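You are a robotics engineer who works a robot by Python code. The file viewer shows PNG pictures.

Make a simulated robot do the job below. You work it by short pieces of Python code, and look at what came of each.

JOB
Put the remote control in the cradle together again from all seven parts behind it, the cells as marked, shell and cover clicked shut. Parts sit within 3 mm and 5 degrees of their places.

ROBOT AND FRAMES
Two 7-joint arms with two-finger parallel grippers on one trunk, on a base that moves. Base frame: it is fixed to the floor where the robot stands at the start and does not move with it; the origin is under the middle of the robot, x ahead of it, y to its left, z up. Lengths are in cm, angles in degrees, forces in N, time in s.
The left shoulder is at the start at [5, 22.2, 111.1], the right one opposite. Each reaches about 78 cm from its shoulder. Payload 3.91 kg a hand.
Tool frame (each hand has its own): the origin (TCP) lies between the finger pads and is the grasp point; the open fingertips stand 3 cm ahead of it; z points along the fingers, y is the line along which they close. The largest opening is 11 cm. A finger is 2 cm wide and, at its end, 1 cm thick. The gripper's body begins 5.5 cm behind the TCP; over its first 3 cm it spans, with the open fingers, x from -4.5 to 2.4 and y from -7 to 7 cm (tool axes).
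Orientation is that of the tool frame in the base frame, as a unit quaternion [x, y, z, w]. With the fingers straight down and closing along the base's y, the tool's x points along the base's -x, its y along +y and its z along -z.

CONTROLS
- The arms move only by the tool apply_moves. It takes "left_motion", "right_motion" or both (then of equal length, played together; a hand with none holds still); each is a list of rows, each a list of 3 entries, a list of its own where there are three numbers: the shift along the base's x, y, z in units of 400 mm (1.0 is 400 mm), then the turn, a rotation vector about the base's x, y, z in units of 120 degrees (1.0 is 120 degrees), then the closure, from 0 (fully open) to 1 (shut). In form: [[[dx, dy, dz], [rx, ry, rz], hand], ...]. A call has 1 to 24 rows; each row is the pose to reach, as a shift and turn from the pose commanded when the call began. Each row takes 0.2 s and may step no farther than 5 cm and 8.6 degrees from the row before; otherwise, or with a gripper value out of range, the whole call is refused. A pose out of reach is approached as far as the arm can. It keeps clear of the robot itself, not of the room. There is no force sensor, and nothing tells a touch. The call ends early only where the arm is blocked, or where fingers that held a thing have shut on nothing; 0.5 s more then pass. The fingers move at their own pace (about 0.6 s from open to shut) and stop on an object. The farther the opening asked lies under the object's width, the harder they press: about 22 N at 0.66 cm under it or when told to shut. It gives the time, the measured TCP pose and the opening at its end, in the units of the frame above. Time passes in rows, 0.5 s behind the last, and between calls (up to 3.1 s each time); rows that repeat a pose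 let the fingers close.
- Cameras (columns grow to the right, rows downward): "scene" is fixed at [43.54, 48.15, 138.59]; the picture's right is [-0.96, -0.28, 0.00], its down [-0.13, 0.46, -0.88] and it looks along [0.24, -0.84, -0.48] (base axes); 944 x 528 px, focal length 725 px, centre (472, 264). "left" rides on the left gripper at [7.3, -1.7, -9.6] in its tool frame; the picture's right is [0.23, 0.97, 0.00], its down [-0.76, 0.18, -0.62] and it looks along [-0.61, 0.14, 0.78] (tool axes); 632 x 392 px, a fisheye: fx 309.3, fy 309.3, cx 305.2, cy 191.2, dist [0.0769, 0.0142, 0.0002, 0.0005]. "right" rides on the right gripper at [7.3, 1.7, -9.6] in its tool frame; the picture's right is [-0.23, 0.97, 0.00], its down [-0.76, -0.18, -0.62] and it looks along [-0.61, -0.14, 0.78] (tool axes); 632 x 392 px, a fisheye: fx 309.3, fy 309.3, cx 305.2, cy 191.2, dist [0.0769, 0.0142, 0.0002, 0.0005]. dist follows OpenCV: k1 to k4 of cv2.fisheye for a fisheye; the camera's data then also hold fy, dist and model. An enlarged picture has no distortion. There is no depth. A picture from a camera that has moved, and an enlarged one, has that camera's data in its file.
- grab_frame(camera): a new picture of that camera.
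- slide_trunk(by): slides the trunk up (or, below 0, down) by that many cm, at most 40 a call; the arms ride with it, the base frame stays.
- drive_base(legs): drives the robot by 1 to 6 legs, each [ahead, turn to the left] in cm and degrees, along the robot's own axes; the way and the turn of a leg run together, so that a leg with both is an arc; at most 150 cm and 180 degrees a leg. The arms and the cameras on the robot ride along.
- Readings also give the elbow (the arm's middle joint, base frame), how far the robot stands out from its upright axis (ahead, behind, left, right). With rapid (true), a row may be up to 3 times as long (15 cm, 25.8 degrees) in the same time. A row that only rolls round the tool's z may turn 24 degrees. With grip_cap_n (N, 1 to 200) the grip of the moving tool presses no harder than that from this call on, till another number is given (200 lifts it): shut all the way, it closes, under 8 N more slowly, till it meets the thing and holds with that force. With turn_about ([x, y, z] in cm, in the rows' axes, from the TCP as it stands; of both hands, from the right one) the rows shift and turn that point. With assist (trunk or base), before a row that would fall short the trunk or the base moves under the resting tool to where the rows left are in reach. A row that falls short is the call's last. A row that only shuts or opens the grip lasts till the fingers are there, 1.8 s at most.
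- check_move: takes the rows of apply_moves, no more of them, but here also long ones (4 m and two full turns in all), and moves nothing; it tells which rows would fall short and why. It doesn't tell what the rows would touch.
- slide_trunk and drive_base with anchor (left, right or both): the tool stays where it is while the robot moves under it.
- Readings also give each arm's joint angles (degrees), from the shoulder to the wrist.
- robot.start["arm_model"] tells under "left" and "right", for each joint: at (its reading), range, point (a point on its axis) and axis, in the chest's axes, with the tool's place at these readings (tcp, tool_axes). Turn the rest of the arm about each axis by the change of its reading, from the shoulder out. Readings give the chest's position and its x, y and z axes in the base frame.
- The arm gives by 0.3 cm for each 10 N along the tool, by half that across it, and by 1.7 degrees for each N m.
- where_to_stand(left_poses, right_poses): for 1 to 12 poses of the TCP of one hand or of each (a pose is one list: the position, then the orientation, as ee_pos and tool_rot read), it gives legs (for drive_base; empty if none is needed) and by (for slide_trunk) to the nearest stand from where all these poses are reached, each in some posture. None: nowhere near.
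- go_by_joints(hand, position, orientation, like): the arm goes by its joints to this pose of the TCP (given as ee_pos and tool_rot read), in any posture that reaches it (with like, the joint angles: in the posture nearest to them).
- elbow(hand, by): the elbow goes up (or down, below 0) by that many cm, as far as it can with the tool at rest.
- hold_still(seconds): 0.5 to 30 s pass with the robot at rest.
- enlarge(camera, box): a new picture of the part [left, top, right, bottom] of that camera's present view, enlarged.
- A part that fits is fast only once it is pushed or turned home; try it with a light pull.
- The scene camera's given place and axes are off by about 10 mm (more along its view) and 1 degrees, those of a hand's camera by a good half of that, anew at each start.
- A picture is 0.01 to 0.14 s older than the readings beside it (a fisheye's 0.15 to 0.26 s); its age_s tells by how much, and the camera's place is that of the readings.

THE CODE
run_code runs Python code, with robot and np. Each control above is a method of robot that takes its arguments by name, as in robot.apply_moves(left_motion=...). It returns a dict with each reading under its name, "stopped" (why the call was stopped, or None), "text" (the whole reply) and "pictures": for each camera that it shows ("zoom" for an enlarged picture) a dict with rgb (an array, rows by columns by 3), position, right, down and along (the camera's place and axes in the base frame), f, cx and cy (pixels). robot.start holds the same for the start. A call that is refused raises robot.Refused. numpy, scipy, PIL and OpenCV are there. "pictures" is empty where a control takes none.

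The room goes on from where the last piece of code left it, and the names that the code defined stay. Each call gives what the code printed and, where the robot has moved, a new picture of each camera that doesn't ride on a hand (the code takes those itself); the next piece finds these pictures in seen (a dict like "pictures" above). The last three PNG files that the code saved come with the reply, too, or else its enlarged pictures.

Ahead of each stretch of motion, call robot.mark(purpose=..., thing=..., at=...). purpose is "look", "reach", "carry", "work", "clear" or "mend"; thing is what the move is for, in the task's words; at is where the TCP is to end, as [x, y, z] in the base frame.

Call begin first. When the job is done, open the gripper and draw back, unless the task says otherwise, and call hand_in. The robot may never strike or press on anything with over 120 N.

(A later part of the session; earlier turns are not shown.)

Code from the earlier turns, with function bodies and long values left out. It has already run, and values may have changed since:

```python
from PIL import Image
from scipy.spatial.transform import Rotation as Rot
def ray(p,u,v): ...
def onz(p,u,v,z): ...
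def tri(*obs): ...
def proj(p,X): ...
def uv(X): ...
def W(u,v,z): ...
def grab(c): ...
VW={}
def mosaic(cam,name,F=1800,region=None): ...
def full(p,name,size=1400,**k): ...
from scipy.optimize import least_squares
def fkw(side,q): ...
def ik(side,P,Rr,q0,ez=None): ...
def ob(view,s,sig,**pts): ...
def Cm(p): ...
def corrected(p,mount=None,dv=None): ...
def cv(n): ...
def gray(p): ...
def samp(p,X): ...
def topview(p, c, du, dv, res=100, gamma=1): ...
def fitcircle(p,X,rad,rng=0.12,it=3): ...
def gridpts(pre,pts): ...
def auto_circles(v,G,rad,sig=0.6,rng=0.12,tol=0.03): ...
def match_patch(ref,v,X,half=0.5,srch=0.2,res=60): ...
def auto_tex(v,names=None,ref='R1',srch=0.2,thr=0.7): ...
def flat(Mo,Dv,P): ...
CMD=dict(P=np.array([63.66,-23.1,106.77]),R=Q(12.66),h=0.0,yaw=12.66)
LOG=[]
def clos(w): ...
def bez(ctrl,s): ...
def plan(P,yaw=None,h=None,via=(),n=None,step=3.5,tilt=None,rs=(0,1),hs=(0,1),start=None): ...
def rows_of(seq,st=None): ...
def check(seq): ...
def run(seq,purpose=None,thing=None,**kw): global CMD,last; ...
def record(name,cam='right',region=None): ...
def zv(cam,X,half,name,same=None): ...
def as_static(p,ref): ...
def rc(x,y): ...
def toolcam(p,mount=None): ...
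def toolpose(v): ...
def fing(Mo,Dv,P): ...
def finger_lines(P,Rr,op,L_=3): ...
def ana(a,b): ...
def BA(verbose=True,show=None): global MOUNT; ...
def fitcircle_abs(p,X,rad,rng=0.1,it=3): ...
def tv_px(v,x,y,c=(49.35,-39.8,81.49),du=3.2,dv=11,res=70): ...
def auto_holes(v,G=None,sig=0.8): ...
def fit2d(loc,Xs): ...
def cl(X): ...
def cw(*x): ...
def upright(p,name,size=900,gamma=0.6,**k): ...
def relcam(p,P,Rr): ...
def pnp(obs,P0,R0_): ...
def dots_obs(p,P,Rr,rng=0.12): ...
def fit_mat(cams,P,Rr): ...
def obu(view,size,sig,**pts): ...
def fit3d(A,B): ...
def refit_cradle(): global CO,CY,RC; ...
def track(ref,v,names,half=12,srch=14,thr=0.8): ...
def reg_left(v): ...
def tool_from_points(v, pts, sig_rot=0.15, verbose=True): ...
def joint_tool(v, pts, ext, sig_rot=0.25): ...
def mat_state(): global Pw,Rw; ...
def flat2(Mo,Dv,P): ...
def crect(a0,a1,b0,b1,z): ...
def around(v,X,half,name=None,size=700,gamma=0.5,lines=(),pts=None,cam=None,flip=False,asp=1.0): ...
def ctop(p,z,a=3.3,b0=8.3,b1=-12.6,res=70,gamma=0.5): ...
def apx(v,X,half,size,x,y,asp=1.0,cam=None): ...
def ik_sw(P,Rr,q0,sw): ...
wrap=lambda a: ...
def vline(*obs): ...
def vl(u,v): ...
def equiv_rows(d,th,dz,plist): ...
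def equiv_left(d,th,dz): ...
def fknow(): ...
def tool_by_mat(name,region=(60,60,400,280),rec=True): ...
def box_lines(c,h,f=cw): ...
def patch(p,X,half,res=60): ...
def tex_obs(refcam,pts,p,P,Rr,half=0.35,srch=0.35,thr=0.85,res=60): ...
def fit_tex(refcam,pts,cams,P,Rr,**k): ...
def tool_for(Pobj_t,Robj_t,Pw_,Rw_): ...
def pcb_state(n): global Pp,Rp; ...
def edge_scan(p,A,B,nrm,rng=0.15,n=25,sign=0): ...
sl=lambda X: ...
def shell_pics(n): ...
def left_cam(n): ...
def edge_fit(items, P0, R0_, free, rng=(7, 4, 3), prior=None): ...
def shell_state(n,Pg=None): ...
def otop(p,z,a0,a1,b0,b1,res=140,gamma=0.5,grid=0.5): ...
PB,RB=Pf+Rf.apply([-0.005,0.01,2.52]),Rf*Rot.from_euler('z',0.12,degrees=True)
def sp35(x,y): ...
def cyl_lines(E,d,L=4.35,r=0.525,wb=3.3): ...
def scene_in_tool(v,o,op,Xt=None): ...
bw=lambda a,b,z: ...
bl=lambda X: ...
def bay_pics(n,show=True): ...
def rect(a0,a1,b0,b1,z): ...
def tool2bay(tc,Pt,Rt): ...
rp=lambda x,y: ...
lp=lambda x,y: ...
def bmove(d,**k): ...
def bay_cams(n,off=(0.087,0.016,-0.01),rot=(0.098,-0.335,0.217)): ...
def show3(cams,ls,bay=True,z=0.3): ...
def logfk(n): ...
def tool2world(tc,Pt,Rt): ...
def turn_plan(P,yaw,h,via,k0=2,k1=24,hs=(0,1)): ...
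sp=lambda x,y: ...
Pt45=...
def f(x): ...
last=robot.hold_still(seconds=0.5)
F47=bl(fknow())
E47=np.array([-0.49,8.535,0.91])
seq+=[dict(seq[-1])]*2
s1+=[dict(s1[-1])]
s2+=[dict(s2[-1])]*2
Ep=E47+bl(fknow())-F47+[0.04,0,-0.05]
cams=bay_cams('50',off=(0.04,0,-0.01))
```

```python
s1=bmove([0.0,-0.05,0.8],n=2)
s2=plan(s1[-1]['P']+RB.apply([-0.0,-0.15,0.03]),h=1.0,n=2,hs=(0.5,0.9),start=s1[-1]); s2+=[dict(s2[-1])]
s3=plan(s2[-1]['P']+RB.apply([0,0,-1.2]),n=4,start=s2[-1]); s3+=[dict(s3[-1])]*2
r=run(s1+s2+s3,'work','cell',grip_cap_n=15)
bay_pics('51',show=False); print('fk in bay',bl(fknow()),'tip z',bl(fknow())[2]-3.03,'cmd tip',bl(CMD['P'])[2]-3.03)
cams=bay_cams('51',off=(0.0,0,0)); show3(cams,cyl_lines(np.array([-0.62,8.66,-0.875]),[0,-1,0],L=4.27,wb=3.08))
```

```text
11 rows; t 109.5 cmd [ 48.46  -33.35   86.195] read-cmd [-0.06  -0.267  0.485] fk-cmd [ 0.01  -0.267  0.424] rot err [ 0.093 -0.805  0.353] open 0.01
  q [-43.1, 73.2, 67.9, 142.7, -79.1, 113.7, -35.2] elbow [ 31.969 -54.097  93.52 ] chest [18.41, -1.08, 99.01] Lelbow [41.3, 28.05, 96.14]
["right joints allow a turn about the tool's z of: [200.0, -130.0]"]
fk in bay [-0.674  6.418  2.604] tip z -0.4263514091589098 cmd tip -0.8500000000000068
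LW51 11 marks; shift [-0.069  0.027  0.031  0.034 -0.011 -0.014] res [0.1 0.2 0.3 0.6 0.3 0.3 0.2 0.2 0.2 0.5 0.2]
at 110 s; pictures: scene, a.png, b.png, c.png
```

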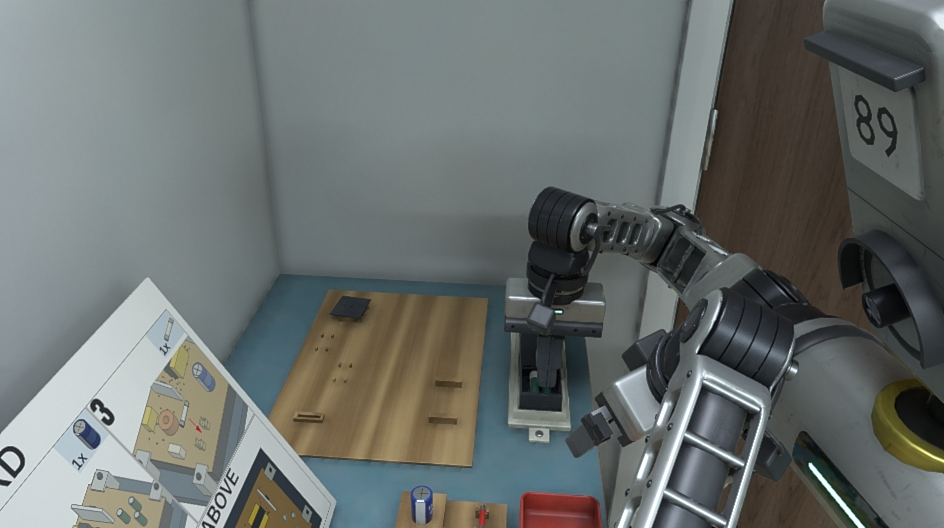

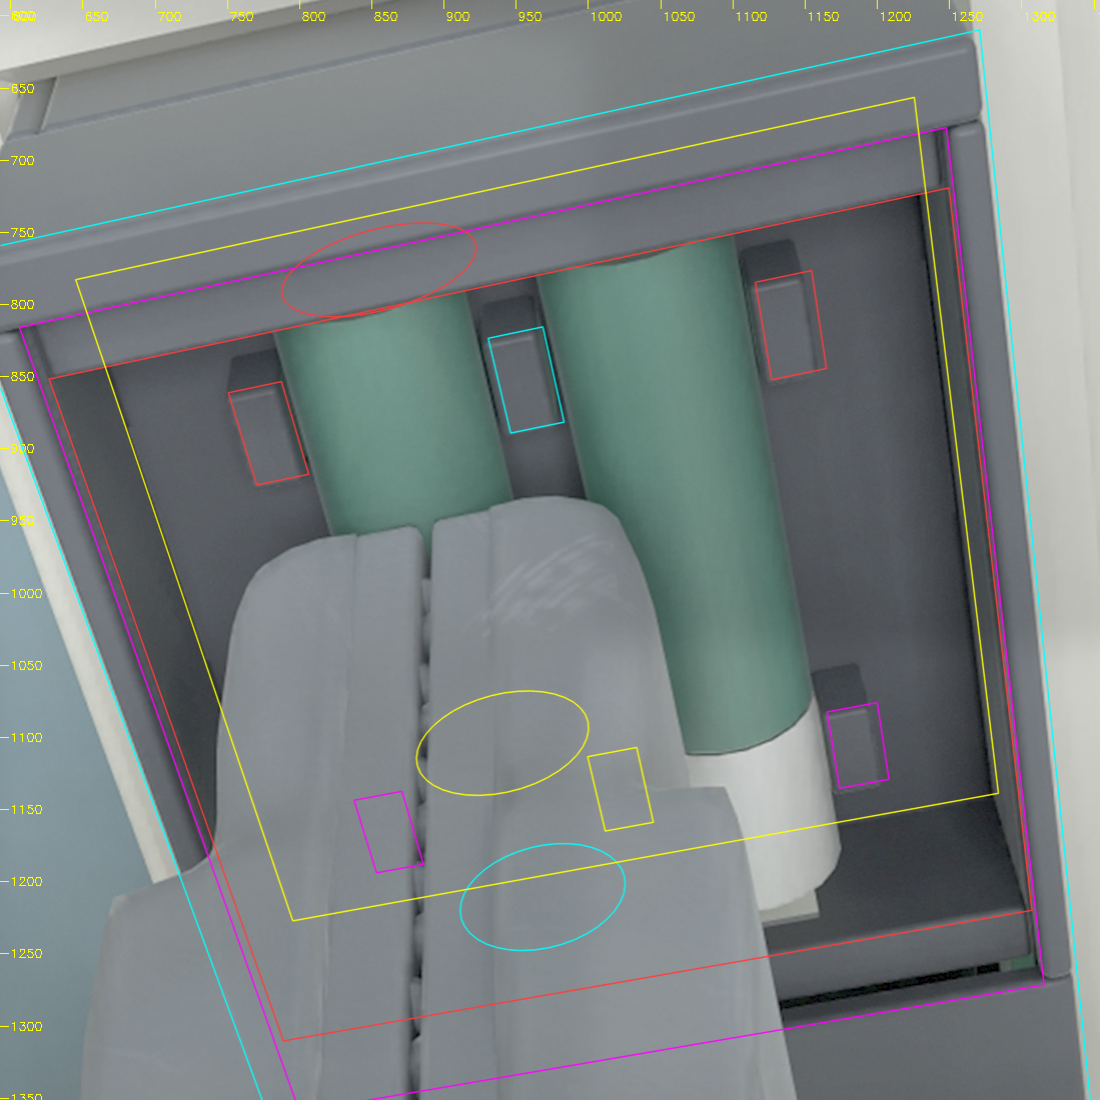

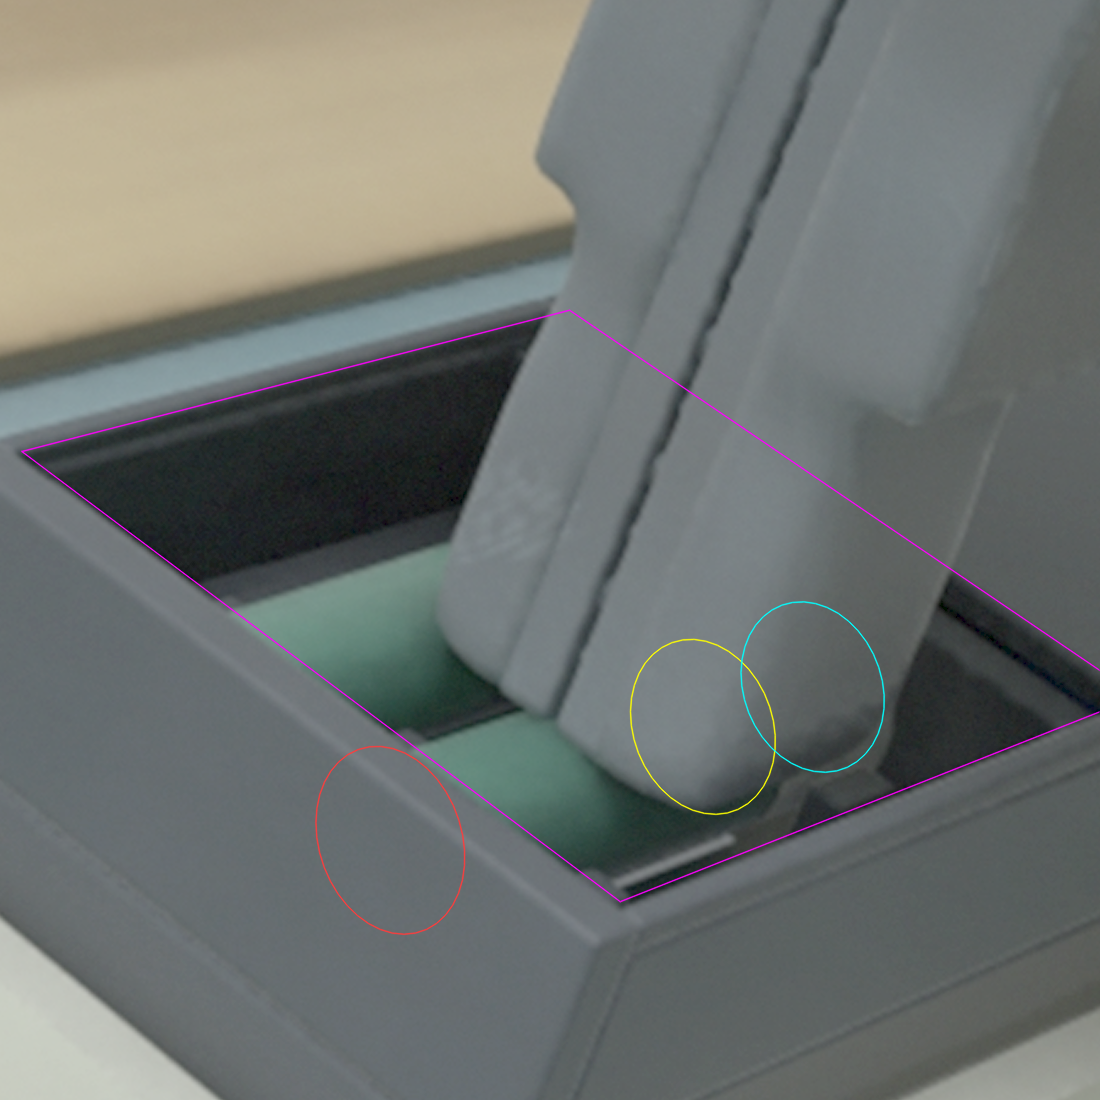

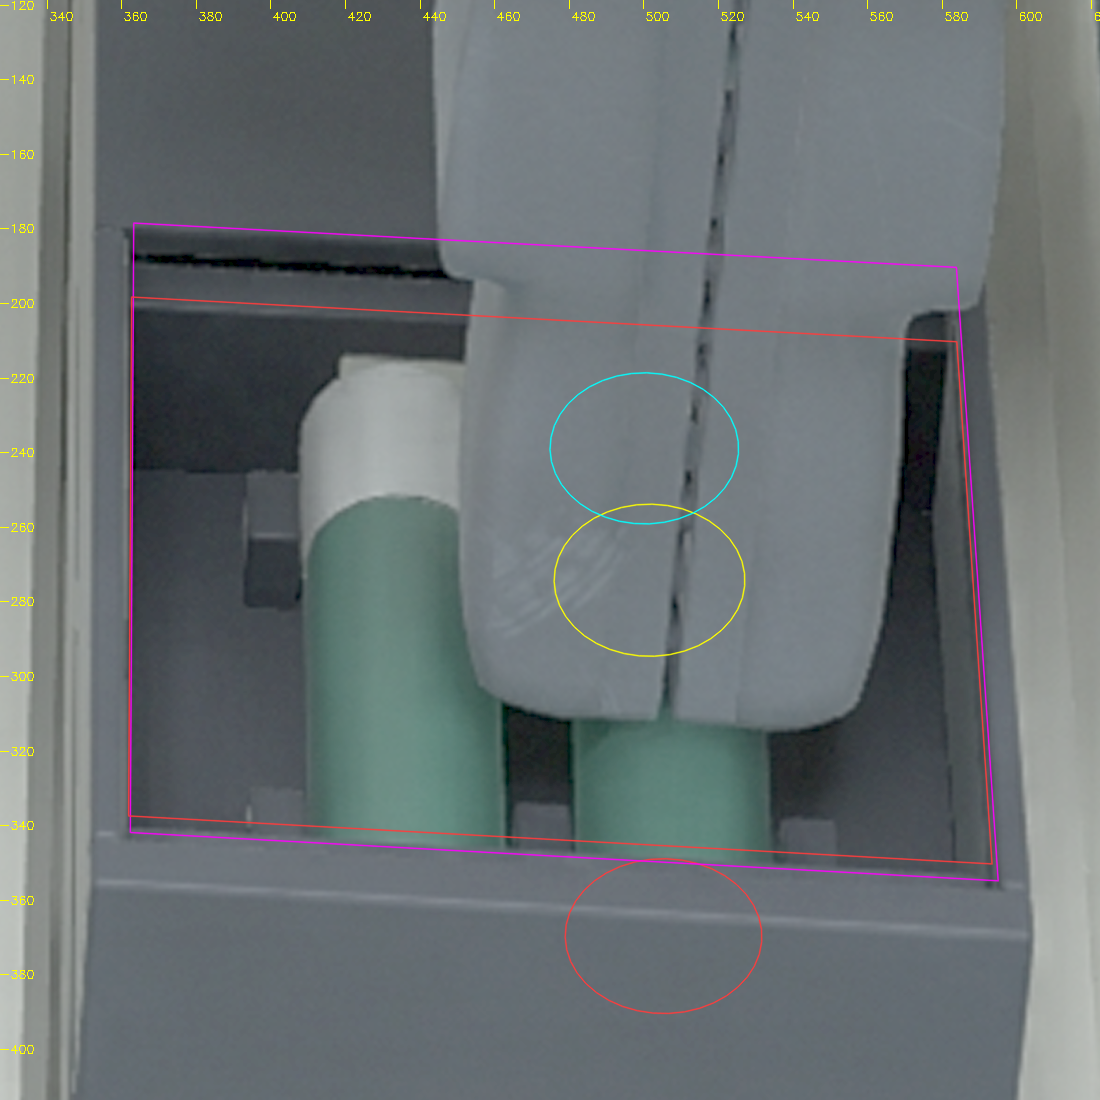

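```python
Xc=W(76.8,-51.7,81.2); sp=lambda x,y: apx('S44',Xc,4.5,1200,x,y)
c45=tool2world(toolcam(VW['R45c']),Pt45,VW['R45c']['cmd']['R']); s_=VW['R45c']['rgb'].shape[1]/1300
for a,b in(((155,733),(574,355)),((744,815),(1227,295))):
    X,e=tri((cv('S44'),*sp(*a)),(c45,b[0]*s_,b[1]*s_)); print(uv(X),e)
oS=np.array([sp(413,374),sp(977,449),sp(744,815),sp(155,733)]); oR=np.array([(1227,295),(574,355)])*s_
def covpts(x):
    Rr=Rot.from_euler('z',x[3],degrees=True); return x[:3]+Rr.apply(np.array([[1,-1,0],[-1,-1,0],[-1,1,0],[1,1,0]])*[x[4]/2,x[5]/2,0]),Rr
s=least_squares(lambda x: np.r_[(proj(cv('S44'),covpts(x)[0])-oS).ravel()/0.5,(proj(c45,covpts(x)[0][2:])-oR).ravel()/6],np.r_[Xc,4,4.5,5.3]); print(uv(s.x[:3]),s.x[3:],s.fun.round(1))
PCv=s.x[:3].copy(); RCv=covpts(s.x)[1]; yawC=s.x[3]
cc=relcam(cv('S44'),PCv,RCv)
def onplane(p,px,ax,val):
    o,d=ray(p,*px); return o+d*(val-o[ax])/d[ax]
print('thick',onplane(cc,sp(156,752),1,s.x[5]/2),onplane(cc,sp(743,833),1,s.x[5]/2))
for A in(-2.25,-2.2,-2.15,-2.1): print(A,[onplane(cc,sp(*q),0,A).round(2) for q in((818,724),(810,783),(906,572),(909,612))])
print('block',[onplane(cc,sp(*q),2,80.37-PCv[2]).round(2) for q in((346,885),(692,906))])
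p=zv('scene',PCv,22,'S52','S2'); around('S52',PCv+RCv.apply([-2.2,0,-0.3]),2,'a.png',1000,gamma=0.45)
ims=[]
for v in('R1','R3','R4','L1','L2','R0','R0b','L0'):
    try:
        c=proj(cv(v),PCv)[0]; hh,ww=VW[v]['rgb'].shape[:2]
        if 0<c[0]<ww and 0<c[1]<hh: ims.append(around(v,PCv,4,None,600,gamma=0.45)); print(v)
    except Exception as ex: print(v,ex)
while len(ims)%3: ims.append(ims[0]*0)
Image.fromarray(np.vstack([np.hstack(ims[i:i+3]) for i in range(0,len(ims),3)])).save('b.png')
```

```text
[ 79.461 -48.94   81.594] [0.005 0.005]
[ 74.973 -48.36   81.564] [0.013 0.013]
[ 76.871 -51.239  81.581] [4.895 4.531 5.222] [-0.2  0.4  0.6 -0.2 -0.7 -0.8  0.   0.5  0.6  0.   0.2 -0.3]
thick [ 2.271  2.611 -0.158] [-2.257  2.611 -0.168]
-2.25 [array([-2.25,  0.98, -0.24]), array([-2.25,  1.22, -0.61]), array([-2.25, -0.99, -0.12]), array([-2.25, -1.  , -0.48])]
-2.2 [array([-2.2 ,  0.86, -0.33]), array([-2.2 ,  1.09, -0.7 ]), array([-2.2 , -1.12, -0.21]), array([-2.2 , -1.13, -0.57])]
-2.15 [array([-2.15,  0.73, -0.41]), array([-2.15,  0.96, -0.79]), array([-2.15, -1.25, -0.29]), array([-2.15, -1.26, -0.66])]
-2.1 [array([-2.1,  0.6, -0.5]), array([-2.1 ,  0.84, -0.87]), array([-2.1 , -1.38, -0.38]), array([-2.1 , -1.4 , -0.74])]
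block [array([ 0.93,  2.46, -1.21]), array([-1.63,  2.12, -1.21])]
R1
R3
R4
L2
R0b
at 110 s; pictures: a.png, b.png
```

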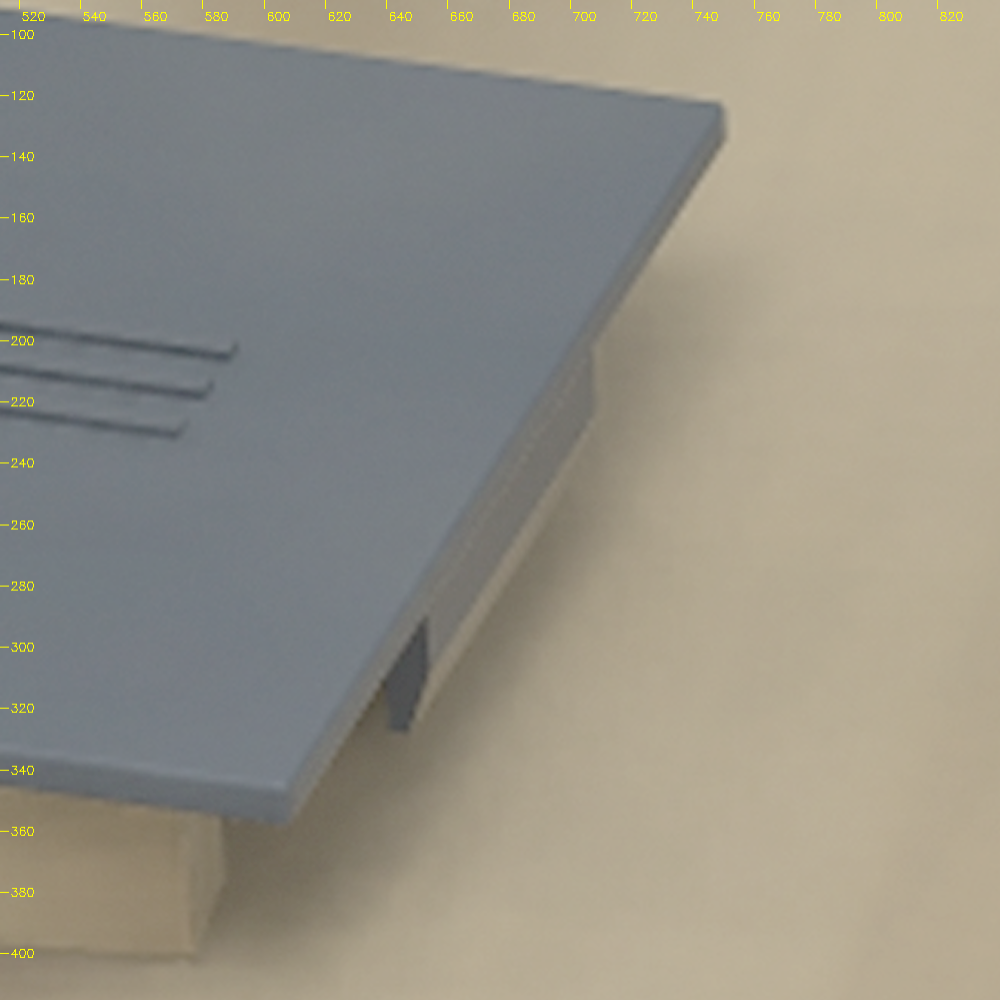

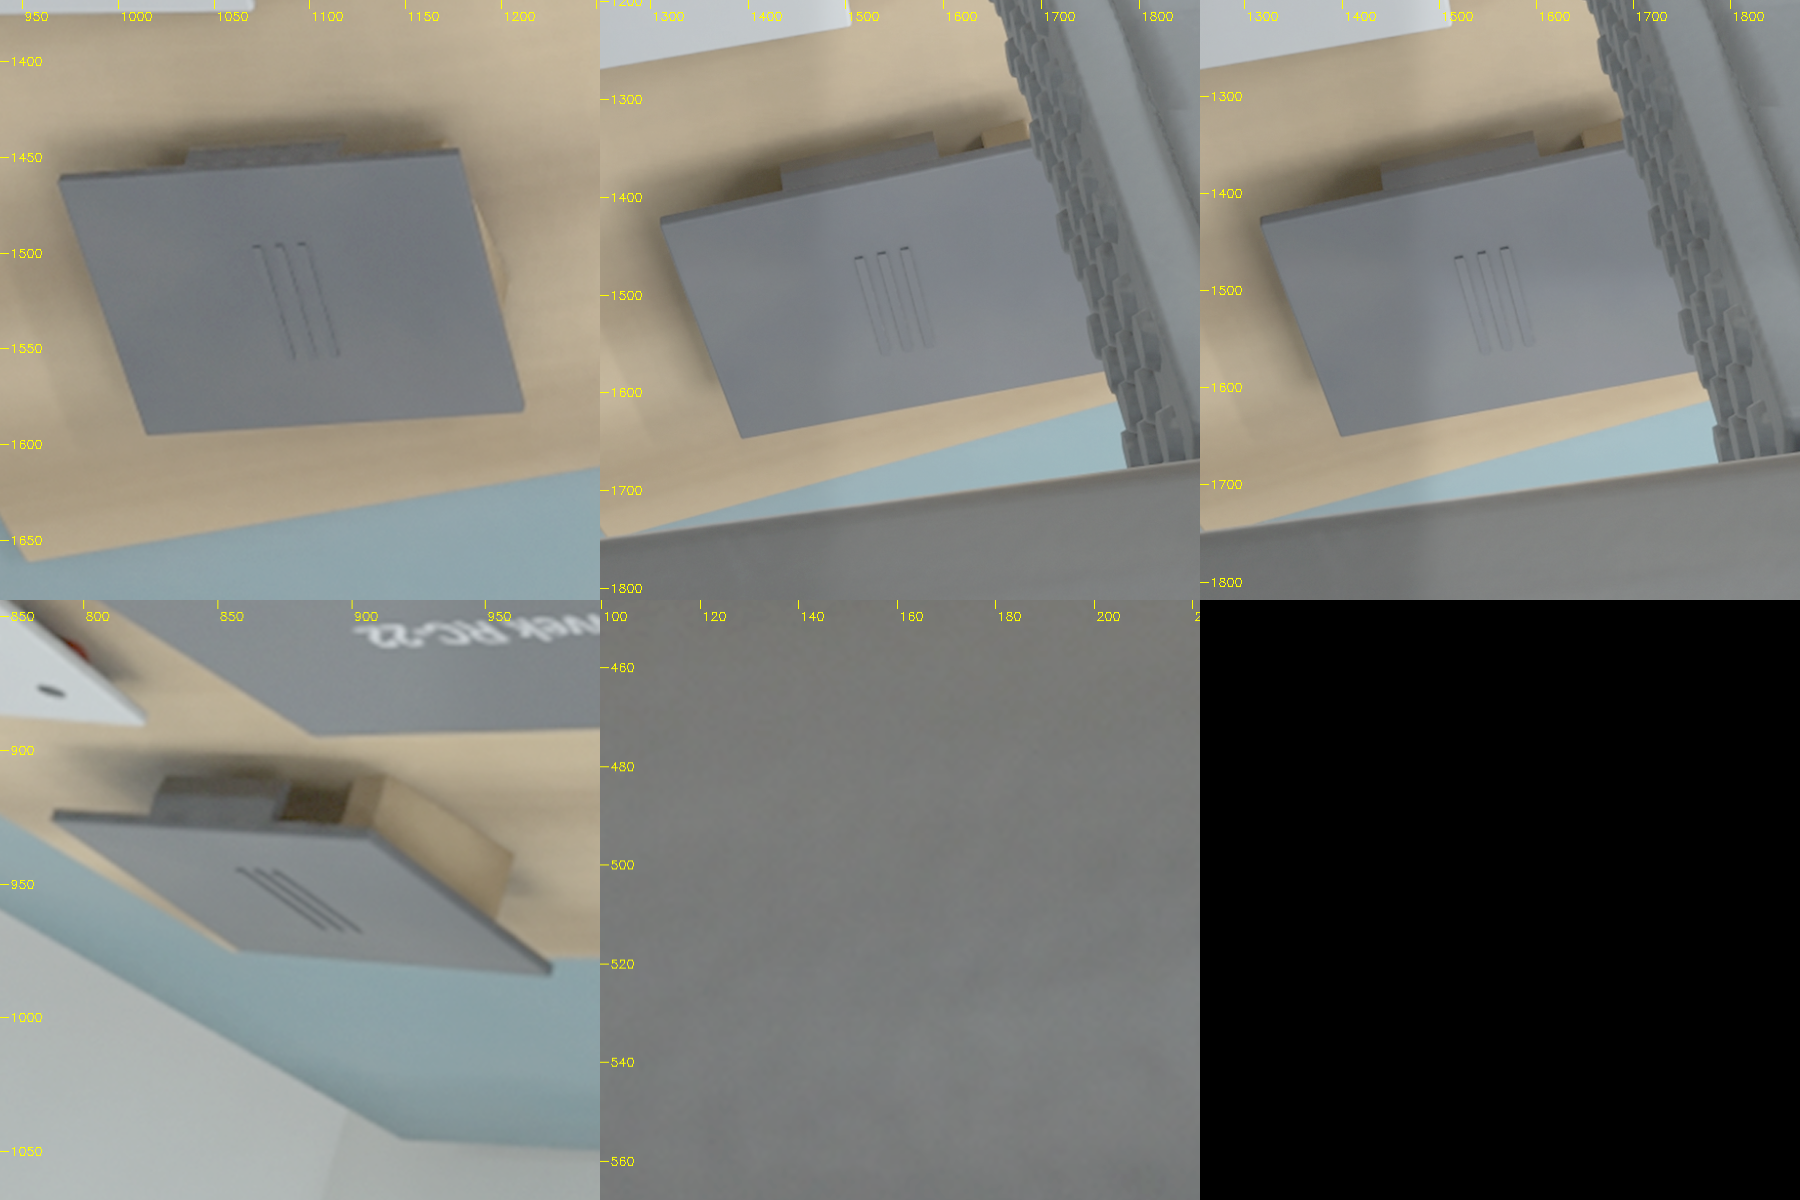

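```python
print('ribs',[onplane(cc,sp(*q),2,0.02).round(2) for q in((458,549),(443,570),(429,591),(712,583),(698,604),(685,626))])
sb=corrected(dict(grab('scene'),cam='scene',same='S2')); print('bench far edge',uv(onz(sb,350,278,79.8)),uv(onz(sb,280,274,79.8)))
Ph=PCv+[0,0,3.03+0.8]+W(0.07,0.1,0)
seq=plan(Ph,yaw=yawC-90,h=clos(6.0),via=[CMD['P']+[0,0,4.5],CMD['P']+[0,0,5.5],Ph+[0,0,5],Ph+[0,0,3.5]],rs=(0.2,0.9),hs=(0.3,0.7),step=3.0); seq+=[dict(seq[-1])]*2
print([(uv(s['P']).round(1).tolist(),round(float(s['yaw']))) for s in seq]); print(check(seq))
```

```text
ribs [array([ 1.02, -0.29,  0.02]), array([1.02, 0.01, 0.02]), array([1.02, 0.31, 0.02]), array([-0.98, -0.29,  0.02]), array([-0.98,  0.01,  0.02]), array([-0.99,  0.32,  0.02])]
bench far edge [ 79.685 -62.511  79.8  ] [ 91.28  -62.532  79.8  ]
[([48.5, -33.4, 87.6], -77), ([49.4, -33.9, 89.0], -77), ([51.1, -35.0, 89.7], -77), ([53.1, -36.2, 90.1], -77), ([55.3, -37.6, 90.4], -78), ([57.6, -39.1, 90.4], -79), ([60.1, -40.6, 90.4], -79), ([62.6, -42.2, 90.3], -80), ([65.1, -43.7, 90.2], -81), ([67.5, -45.3, 90.0], -82), ([69.9, -46.7, 89.6], -83), ([72.1, -48.1, 89.3], -84), ([74.0, -49.3, 88.7], -84), ([75.7, -50.4, 88.0], -85), ([76.8, -51.0, 86.8], -85), ([76.9, -51.1, 85.4], -85), ([76.9, -51.1, 85.4], -85), ([76.9, -51.1, 85.4], -85)]
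every row is in reach
at 110 s; pictures: scene
```

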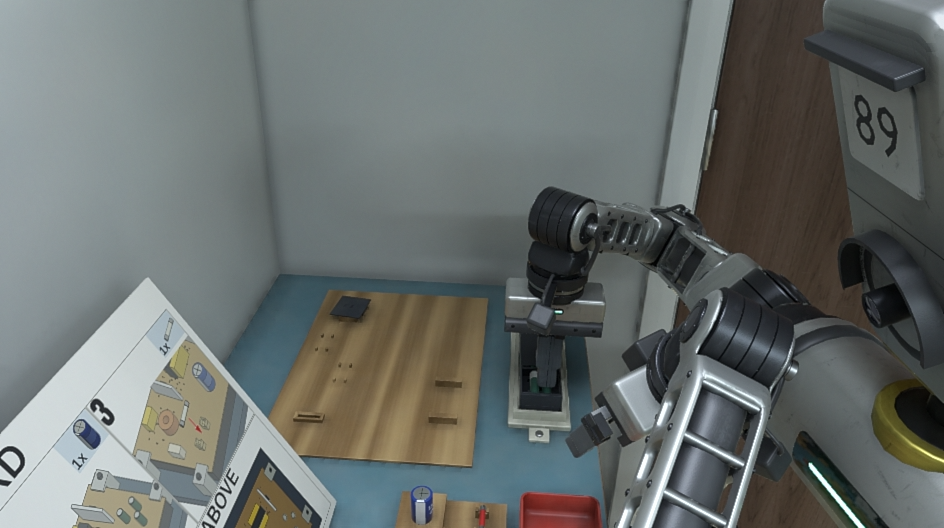

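```python
prev=None
for c,r_ in LOG:
    if 'right_elbow' not in r_: continue
    P=uv(c['P'])
    if prev is None or np.linalg.norm(P-prev)>3: print(P.round(1),round(float(c['yaw'])),'elbow',uv(np.array(r_['right_elbow'])).round(1),r_['right_joint angles'],r_['chest position'])
    prev=P
for j in robot.start['arm_model']['right']['joints'] if isinstance(robot.start['arm_model']['right'],dict) and 'joints' in robot.start['arm_model']['right'] else []: print(j)
```

```text
[ 66.2 -51.3  88. ] 1 elbow [ 40.2 -53.3 120.1] [-47.7, 118.9, 20.0, 86.2, -66.0, 61.8, -161.3] [23.26, -0.11, 111.13]
[ 66.7 -51.3  83.7] 1 elbow [ 42.3 -52.3 118.2] [-56.7, 121.0, 22.2, 82.8, -64.0, 55.9, -162.5] [23.1, -0.11, 111.14]
[ 49.3 -42.3  86.5] -77 elbow [ 29.9 -54.2 123.9] [-1.6, 116.7, -27.8, 133.6, -88.6, 50.9, -53.4] [23.18, 0.15, 111.21]
[ 57. -39.  91.] -110 elbow [ 35.9 -52.4 124.6] [-23.7, 121.1, 6.4, 122.5, -74.2, 59.0, -20.6] [23.2, -0.03, 110.93]
[ 76.6 -27.7  86.4] -167 elbow [ 50.8 -38.4 113.6] [-47.1, 139.4, 25.9, 75.8, -49.7, 71.2, 24.5] [18.37, -1.06, 99.07]
[ 49.4 -49.   86.9] -167 elbow [ 21.4 -50.4 113.2] [46.5, 134.4, -59.0, 120.6, -66.2, 73.2, 5.5] [18.36, -1.06, 99.05]
[ 60.7 -32.3  86.7] -77 elbow [ 39.2 -51.7 107.7] [-9.4, 106.5, 13.1, 117.6, -74.0, 85.3, -45.0] [18.36, -1.05, 99.05]
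[ 49.3 -41.6  86.7] -77 elbow [ 26.5 -54.4  93.3] [-59.9, 64.3, 85.0, 131.7, -84.4, 114.9, -57.2] [18.37, -1.14, 99.02]
[ 67.6 -34.7  86.9] -77 elbow [ 43.1 -50.9 104.3] [-47.9, 104.3, 53.0, 100.3, -80.1, 92.1, -54.0] [18.38, -1.05, 99.14]
[ 49.2 -39.3  87.1] -77 elbow [ 27.6 -54.4  93.4] [-58.2, 66.8, 83.2, 134.6, -82.6, 114.5, -51.8] [18.38, -1.05, 99.12]
[ 74.9 -36.6  85.6] -77 elbow [ 47.8 -46.  107.1] [-52.6, 118.4, 44.8, 77.9, -71.3, 83.0, -67.3] [18.31, -1.18, 99.11]
[ 49.7 -33.5  87.8] -77 elbow [ 33.6 -54.   94.3] [-37.5, 76.0, 64.4, 140.0, -77.2, 115.1, -34.2] [18.32, -1.18, 99.11]
[ 78.8 -43.2  84.9] -257 elbow [ 50. -44. 108.] [-56.9, 125.1, 36.3, 55.4, -60.2, 80.9, 93.9] [18.46, -1.1, 99.08]
[ 48.6 -33.4  87.7] -77 elbow [ 32.7 -54.3  94.4] [-42.9, 75.2, 69.6, 141.4, -76.4, 114.4, -33.8] [18.45, -1.1, 99.12]
at 110 s; pictures: none, as the robot has not moved
```

```python
r=run(seq,'reach','cover')
p=zv('scene',PCv+[0,0,0.5],44,'S53','S2'); m=record('R53',region=(170,20,440,250))
print('fk',uv(fknow()))
def cover_lines(P=np.zeros(3),Rr=Rot.identity(),w=2.265,l=2.62):
    return [P+Rr.apply(rect(-w,w,-l,l,z)) for z in(0,-0.17)]+[P+Rr.apply([[s*w,1,-0.17],[s*w,1,-0.5],[s*(w-0.1),1,-0.85],[s*(w-0.1),-1,-0.85],[s*w,-1,-0.5],[s*w,-1,-0.17]]) for s in(1,-1)]
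Pt=fknow()+W(0.03,0.04,-0.02); op=last['right_opening']; ls=cover_lines(PCv,RCv)+finger_lines(Pt,CMD['R'],op)
rc53=tool2world(toolcam(m),Pt,CMD['R'])
around(None,PCv,4.5,'a.png',1200,lines=ls,cam=rc53); around('S53',PCv,4.5,'b.png',1200,lines=ls)
q=zv('scene',bw(0,6.3,0),44,'S53b','S2'); gray(q); p=zv('left',bw(0,6.3,0),32,'L53'); gray(p)
lcb=relcam(left_cam('53'),PB,RB); scb=relcam(cv('S53b'),PB,RB); ls=cyl_lines(np.array([0.75,8.65,-0.875]),[0,-1,0],L=4.27,wb=3.08)+cyl_lines(np.array([-0.68,8.65,-0.875]),[0,-1,0],L=4.27,wb=3.08)
Image.fromarray(np.hstack([around(None,np.array([0,6.5,0]),3.3,None,800,lines=ls,cam=lcb,flip=True),around(None,np.array([0,6.5,0]),3,None,800,lines=ls,cam=scb)])).save('c.png')
```

```text
18 rows; t 113.2 cmd [ 76.941 -51.139  85.411] read-cmd [-0.034 -0.213  0.099] fk-cmd [-0.014 -0.166  0.106] rot err [ 0.014 -0.324  0.372] open 6.09
  q [-57.0, 118.8, 38.3, 47.3, -63.9, 84.5, -89.8] elbow [ 48.713 -46.024 106.31 ] chest [18.34, -1.18, 99.16] Lelbow [41.3, 28.05, 96.14]
["right joints allow a turn about the tool's z of: [270.0, -80.0]"]
fk [ 76.928 -51.305  85.518]
LW53 11 marks; shift [-0.022 -0.     0.037  0.044 -0.022  0.009] res [0.1 0.2 0.3 0.3 0.2 0.2 0.1 0.3 0.3 0.7 0.1]
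at 113 s; pictures: scene, a.png, b.png, c.png
```

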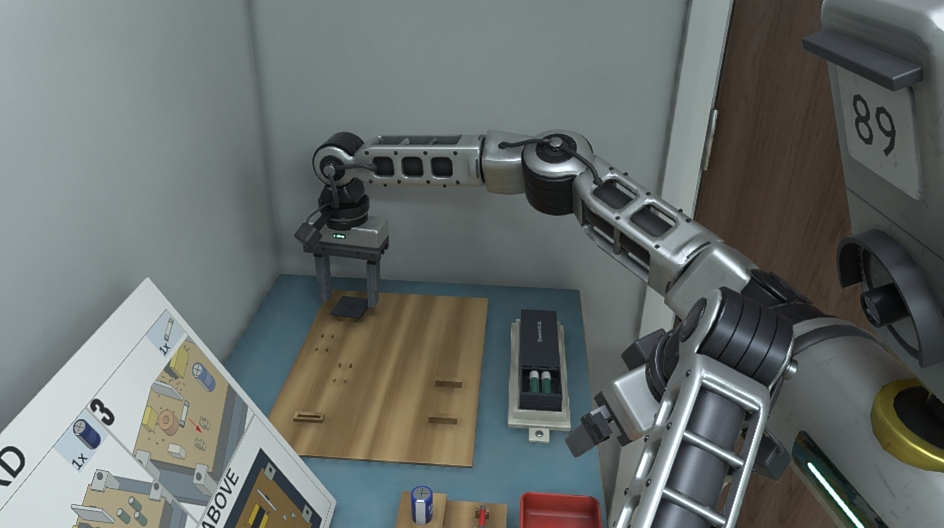

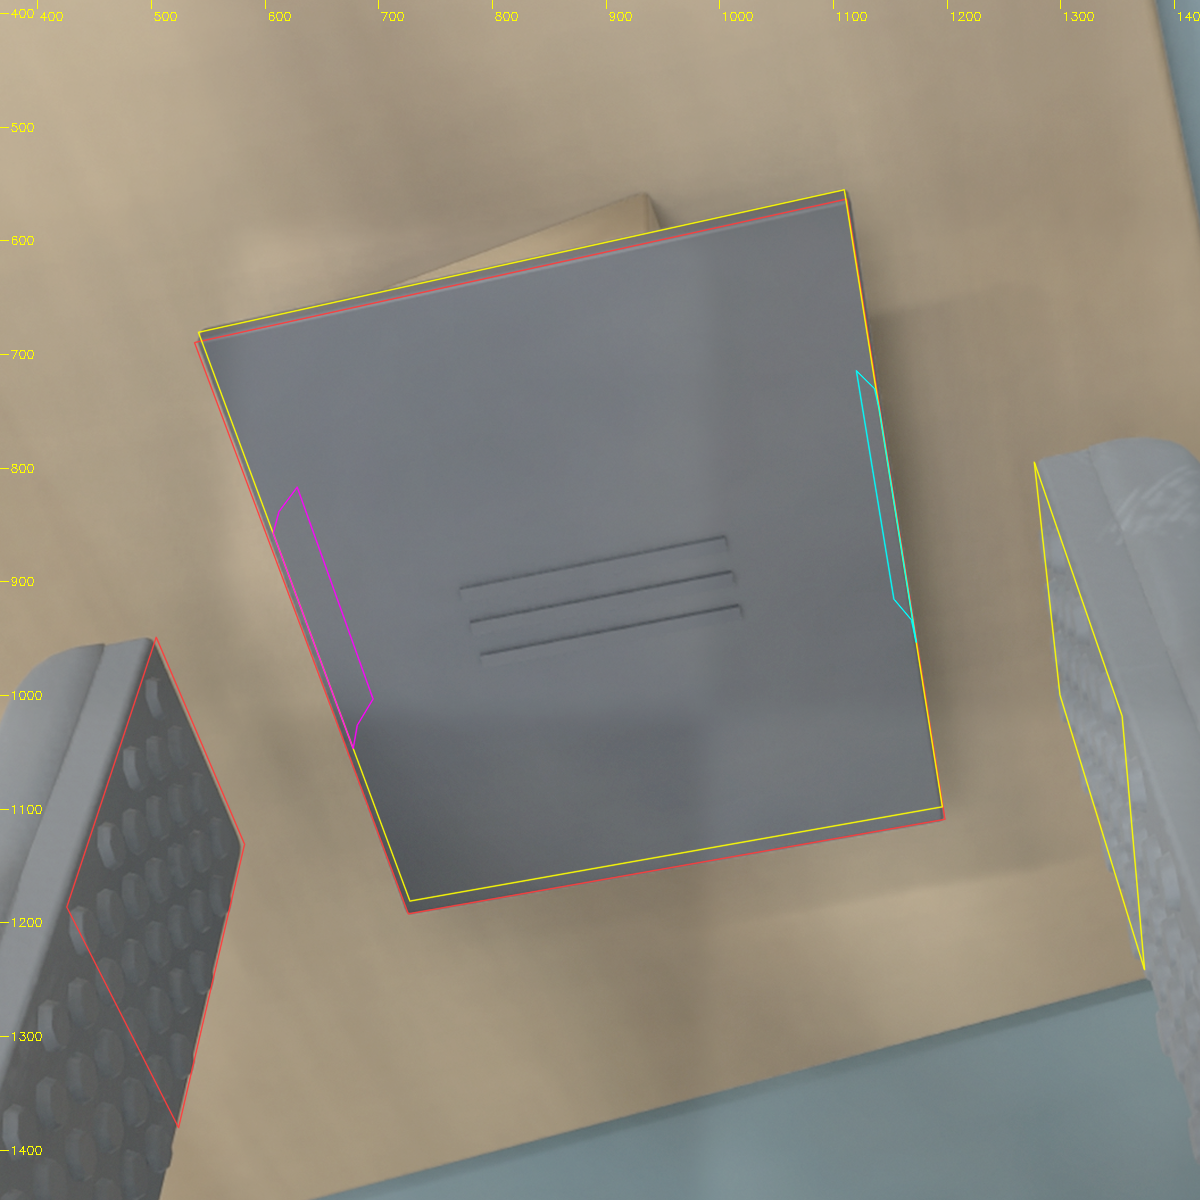

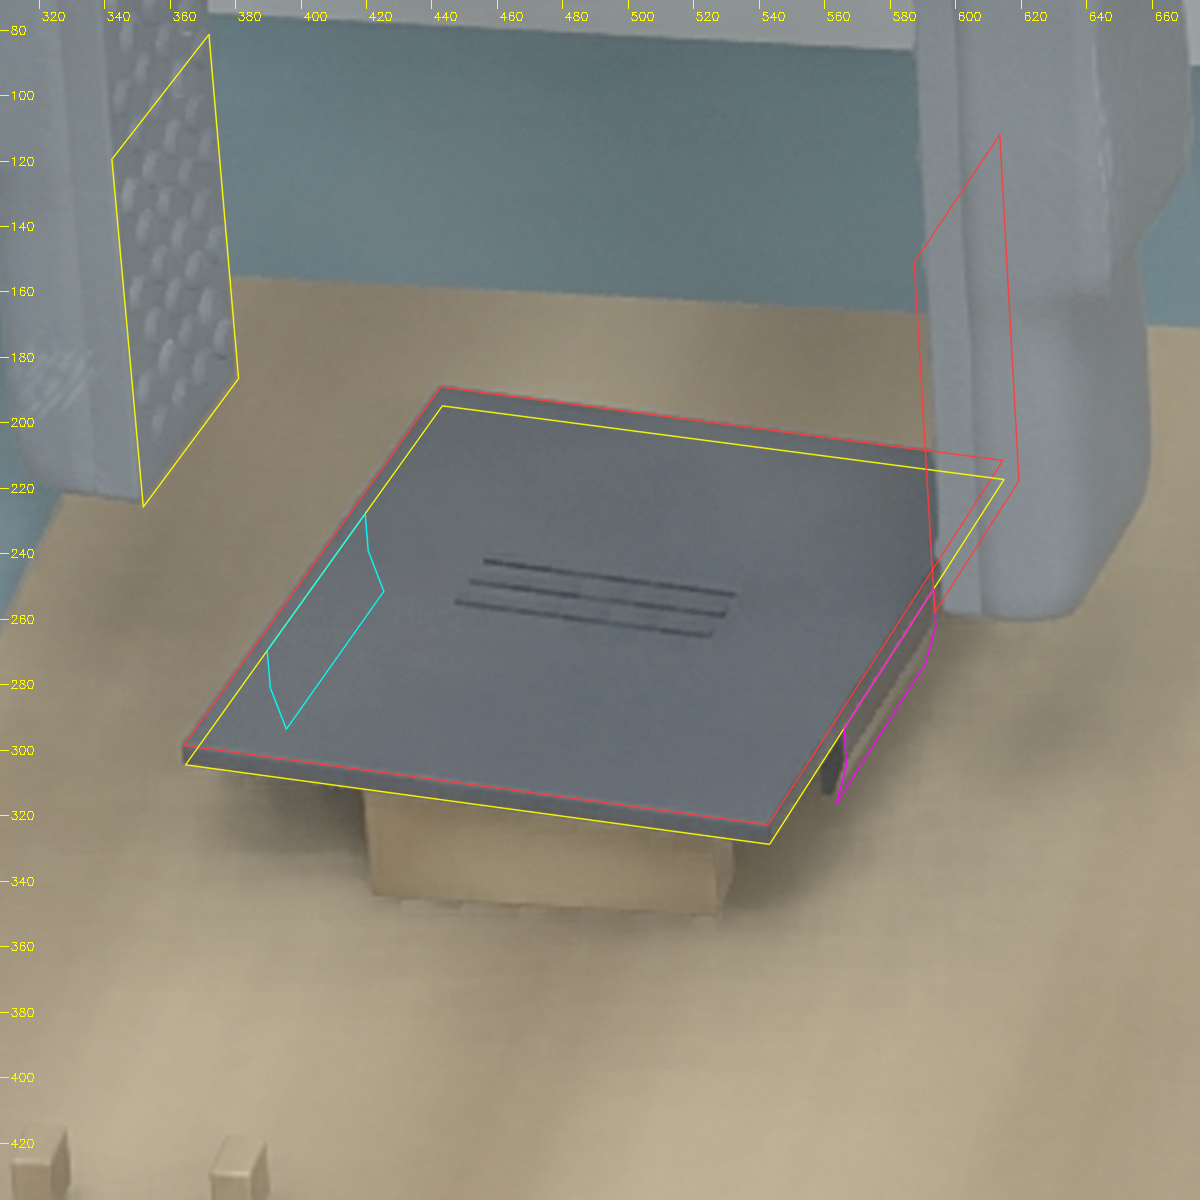

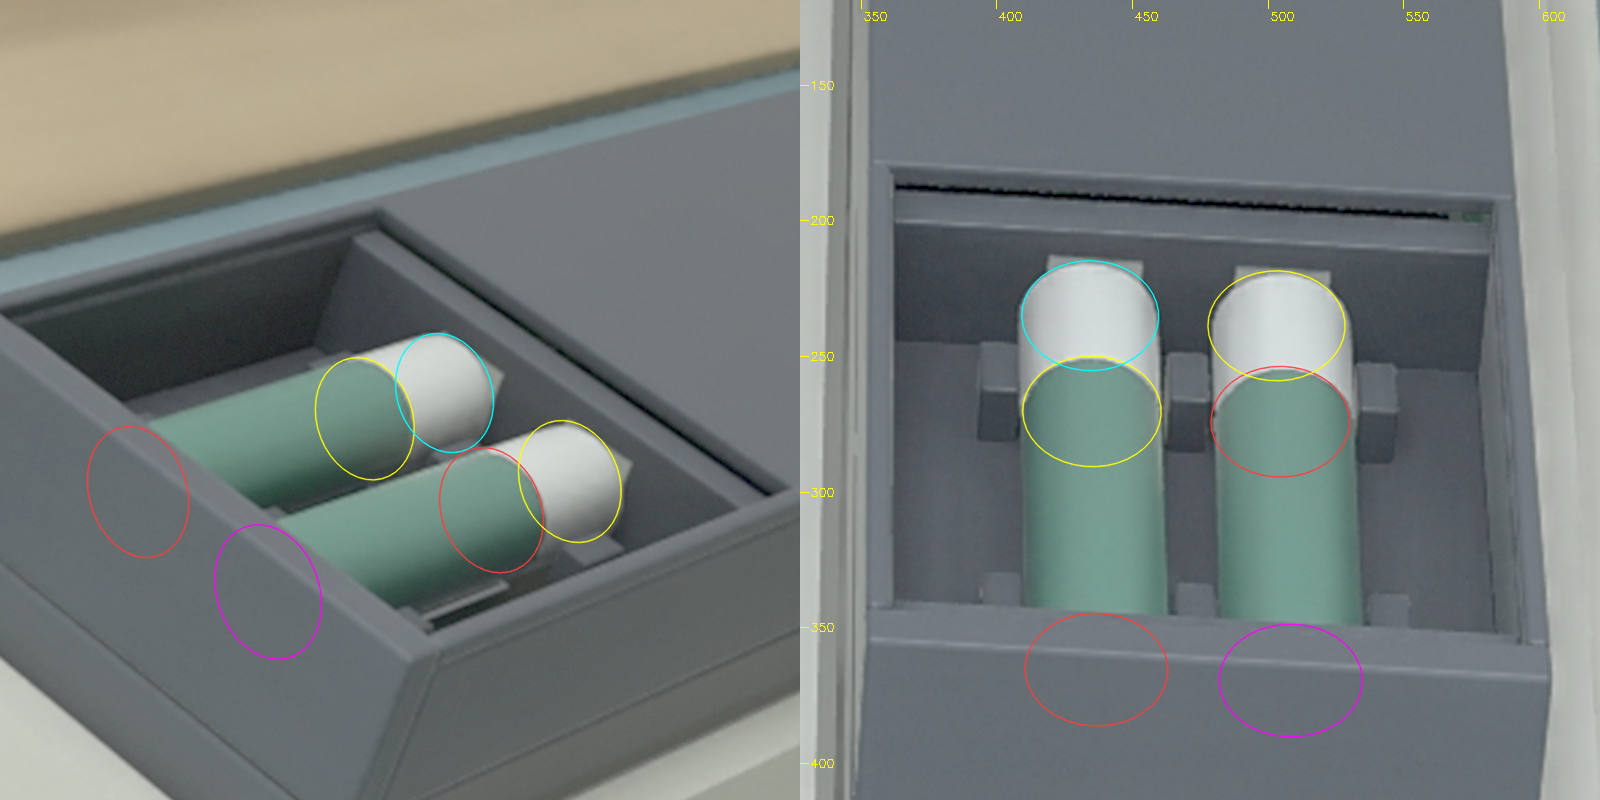

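```python
F53=fknow().copy(); Pt53=Pt.copy()
seq=plan(CMD['P']+PCv+[0,0,2.56]-Pt53+W(0.02,0.02,0),h=clos(5.2),n=4); seq+=[dict(seq[-1])]*2
r=run(seq,'reach','cover')
p=zv('scene',PCv+[0,0,0.5],44,'S54','S2'); m=record('R54',region=(170,20,440,250))
Pt=fknow()+W(0.03,0.04,-0.02); op=last['right_opening']; print('cover in tool',CMD['R'].inv().apply(PCv-Pt)); ls=cover_lines(PCv,RCv)+finger_lines(Pt,CMD['R'],op)
around(None,PCv,4.2,'a.png',1100,lines=ls,cam=tool2world(toolcam(m),Pt,CMD['R'])); around('S54',PCv,4.2,'b.png',1100,lines=ls)
```

```text
6 rows; t 114.5 cmd [ 76.875 -51.093  84.055] read-cmd [-0.008 -0.21   0.045] fk-cmd [-0.074 -0.274  0.032] rot err [ 0.014 -0.324  0.372] open 5.2
  q [-58.2, 118.1, 38.0, 48.4, -63.7, 82.6, -89.4] elbow [ 48.459 -46.204 105.88 ] chest [18.34, -1.18, 99.16] Lelbow [41.3, 28.05, 96.14]
["right joints allow a turn about the tool's z of: [270.0, -80.0]"]
cover in tool [0.092 0.028 2.486]
at 115 s; pictures: scene, a.png, b.png
```

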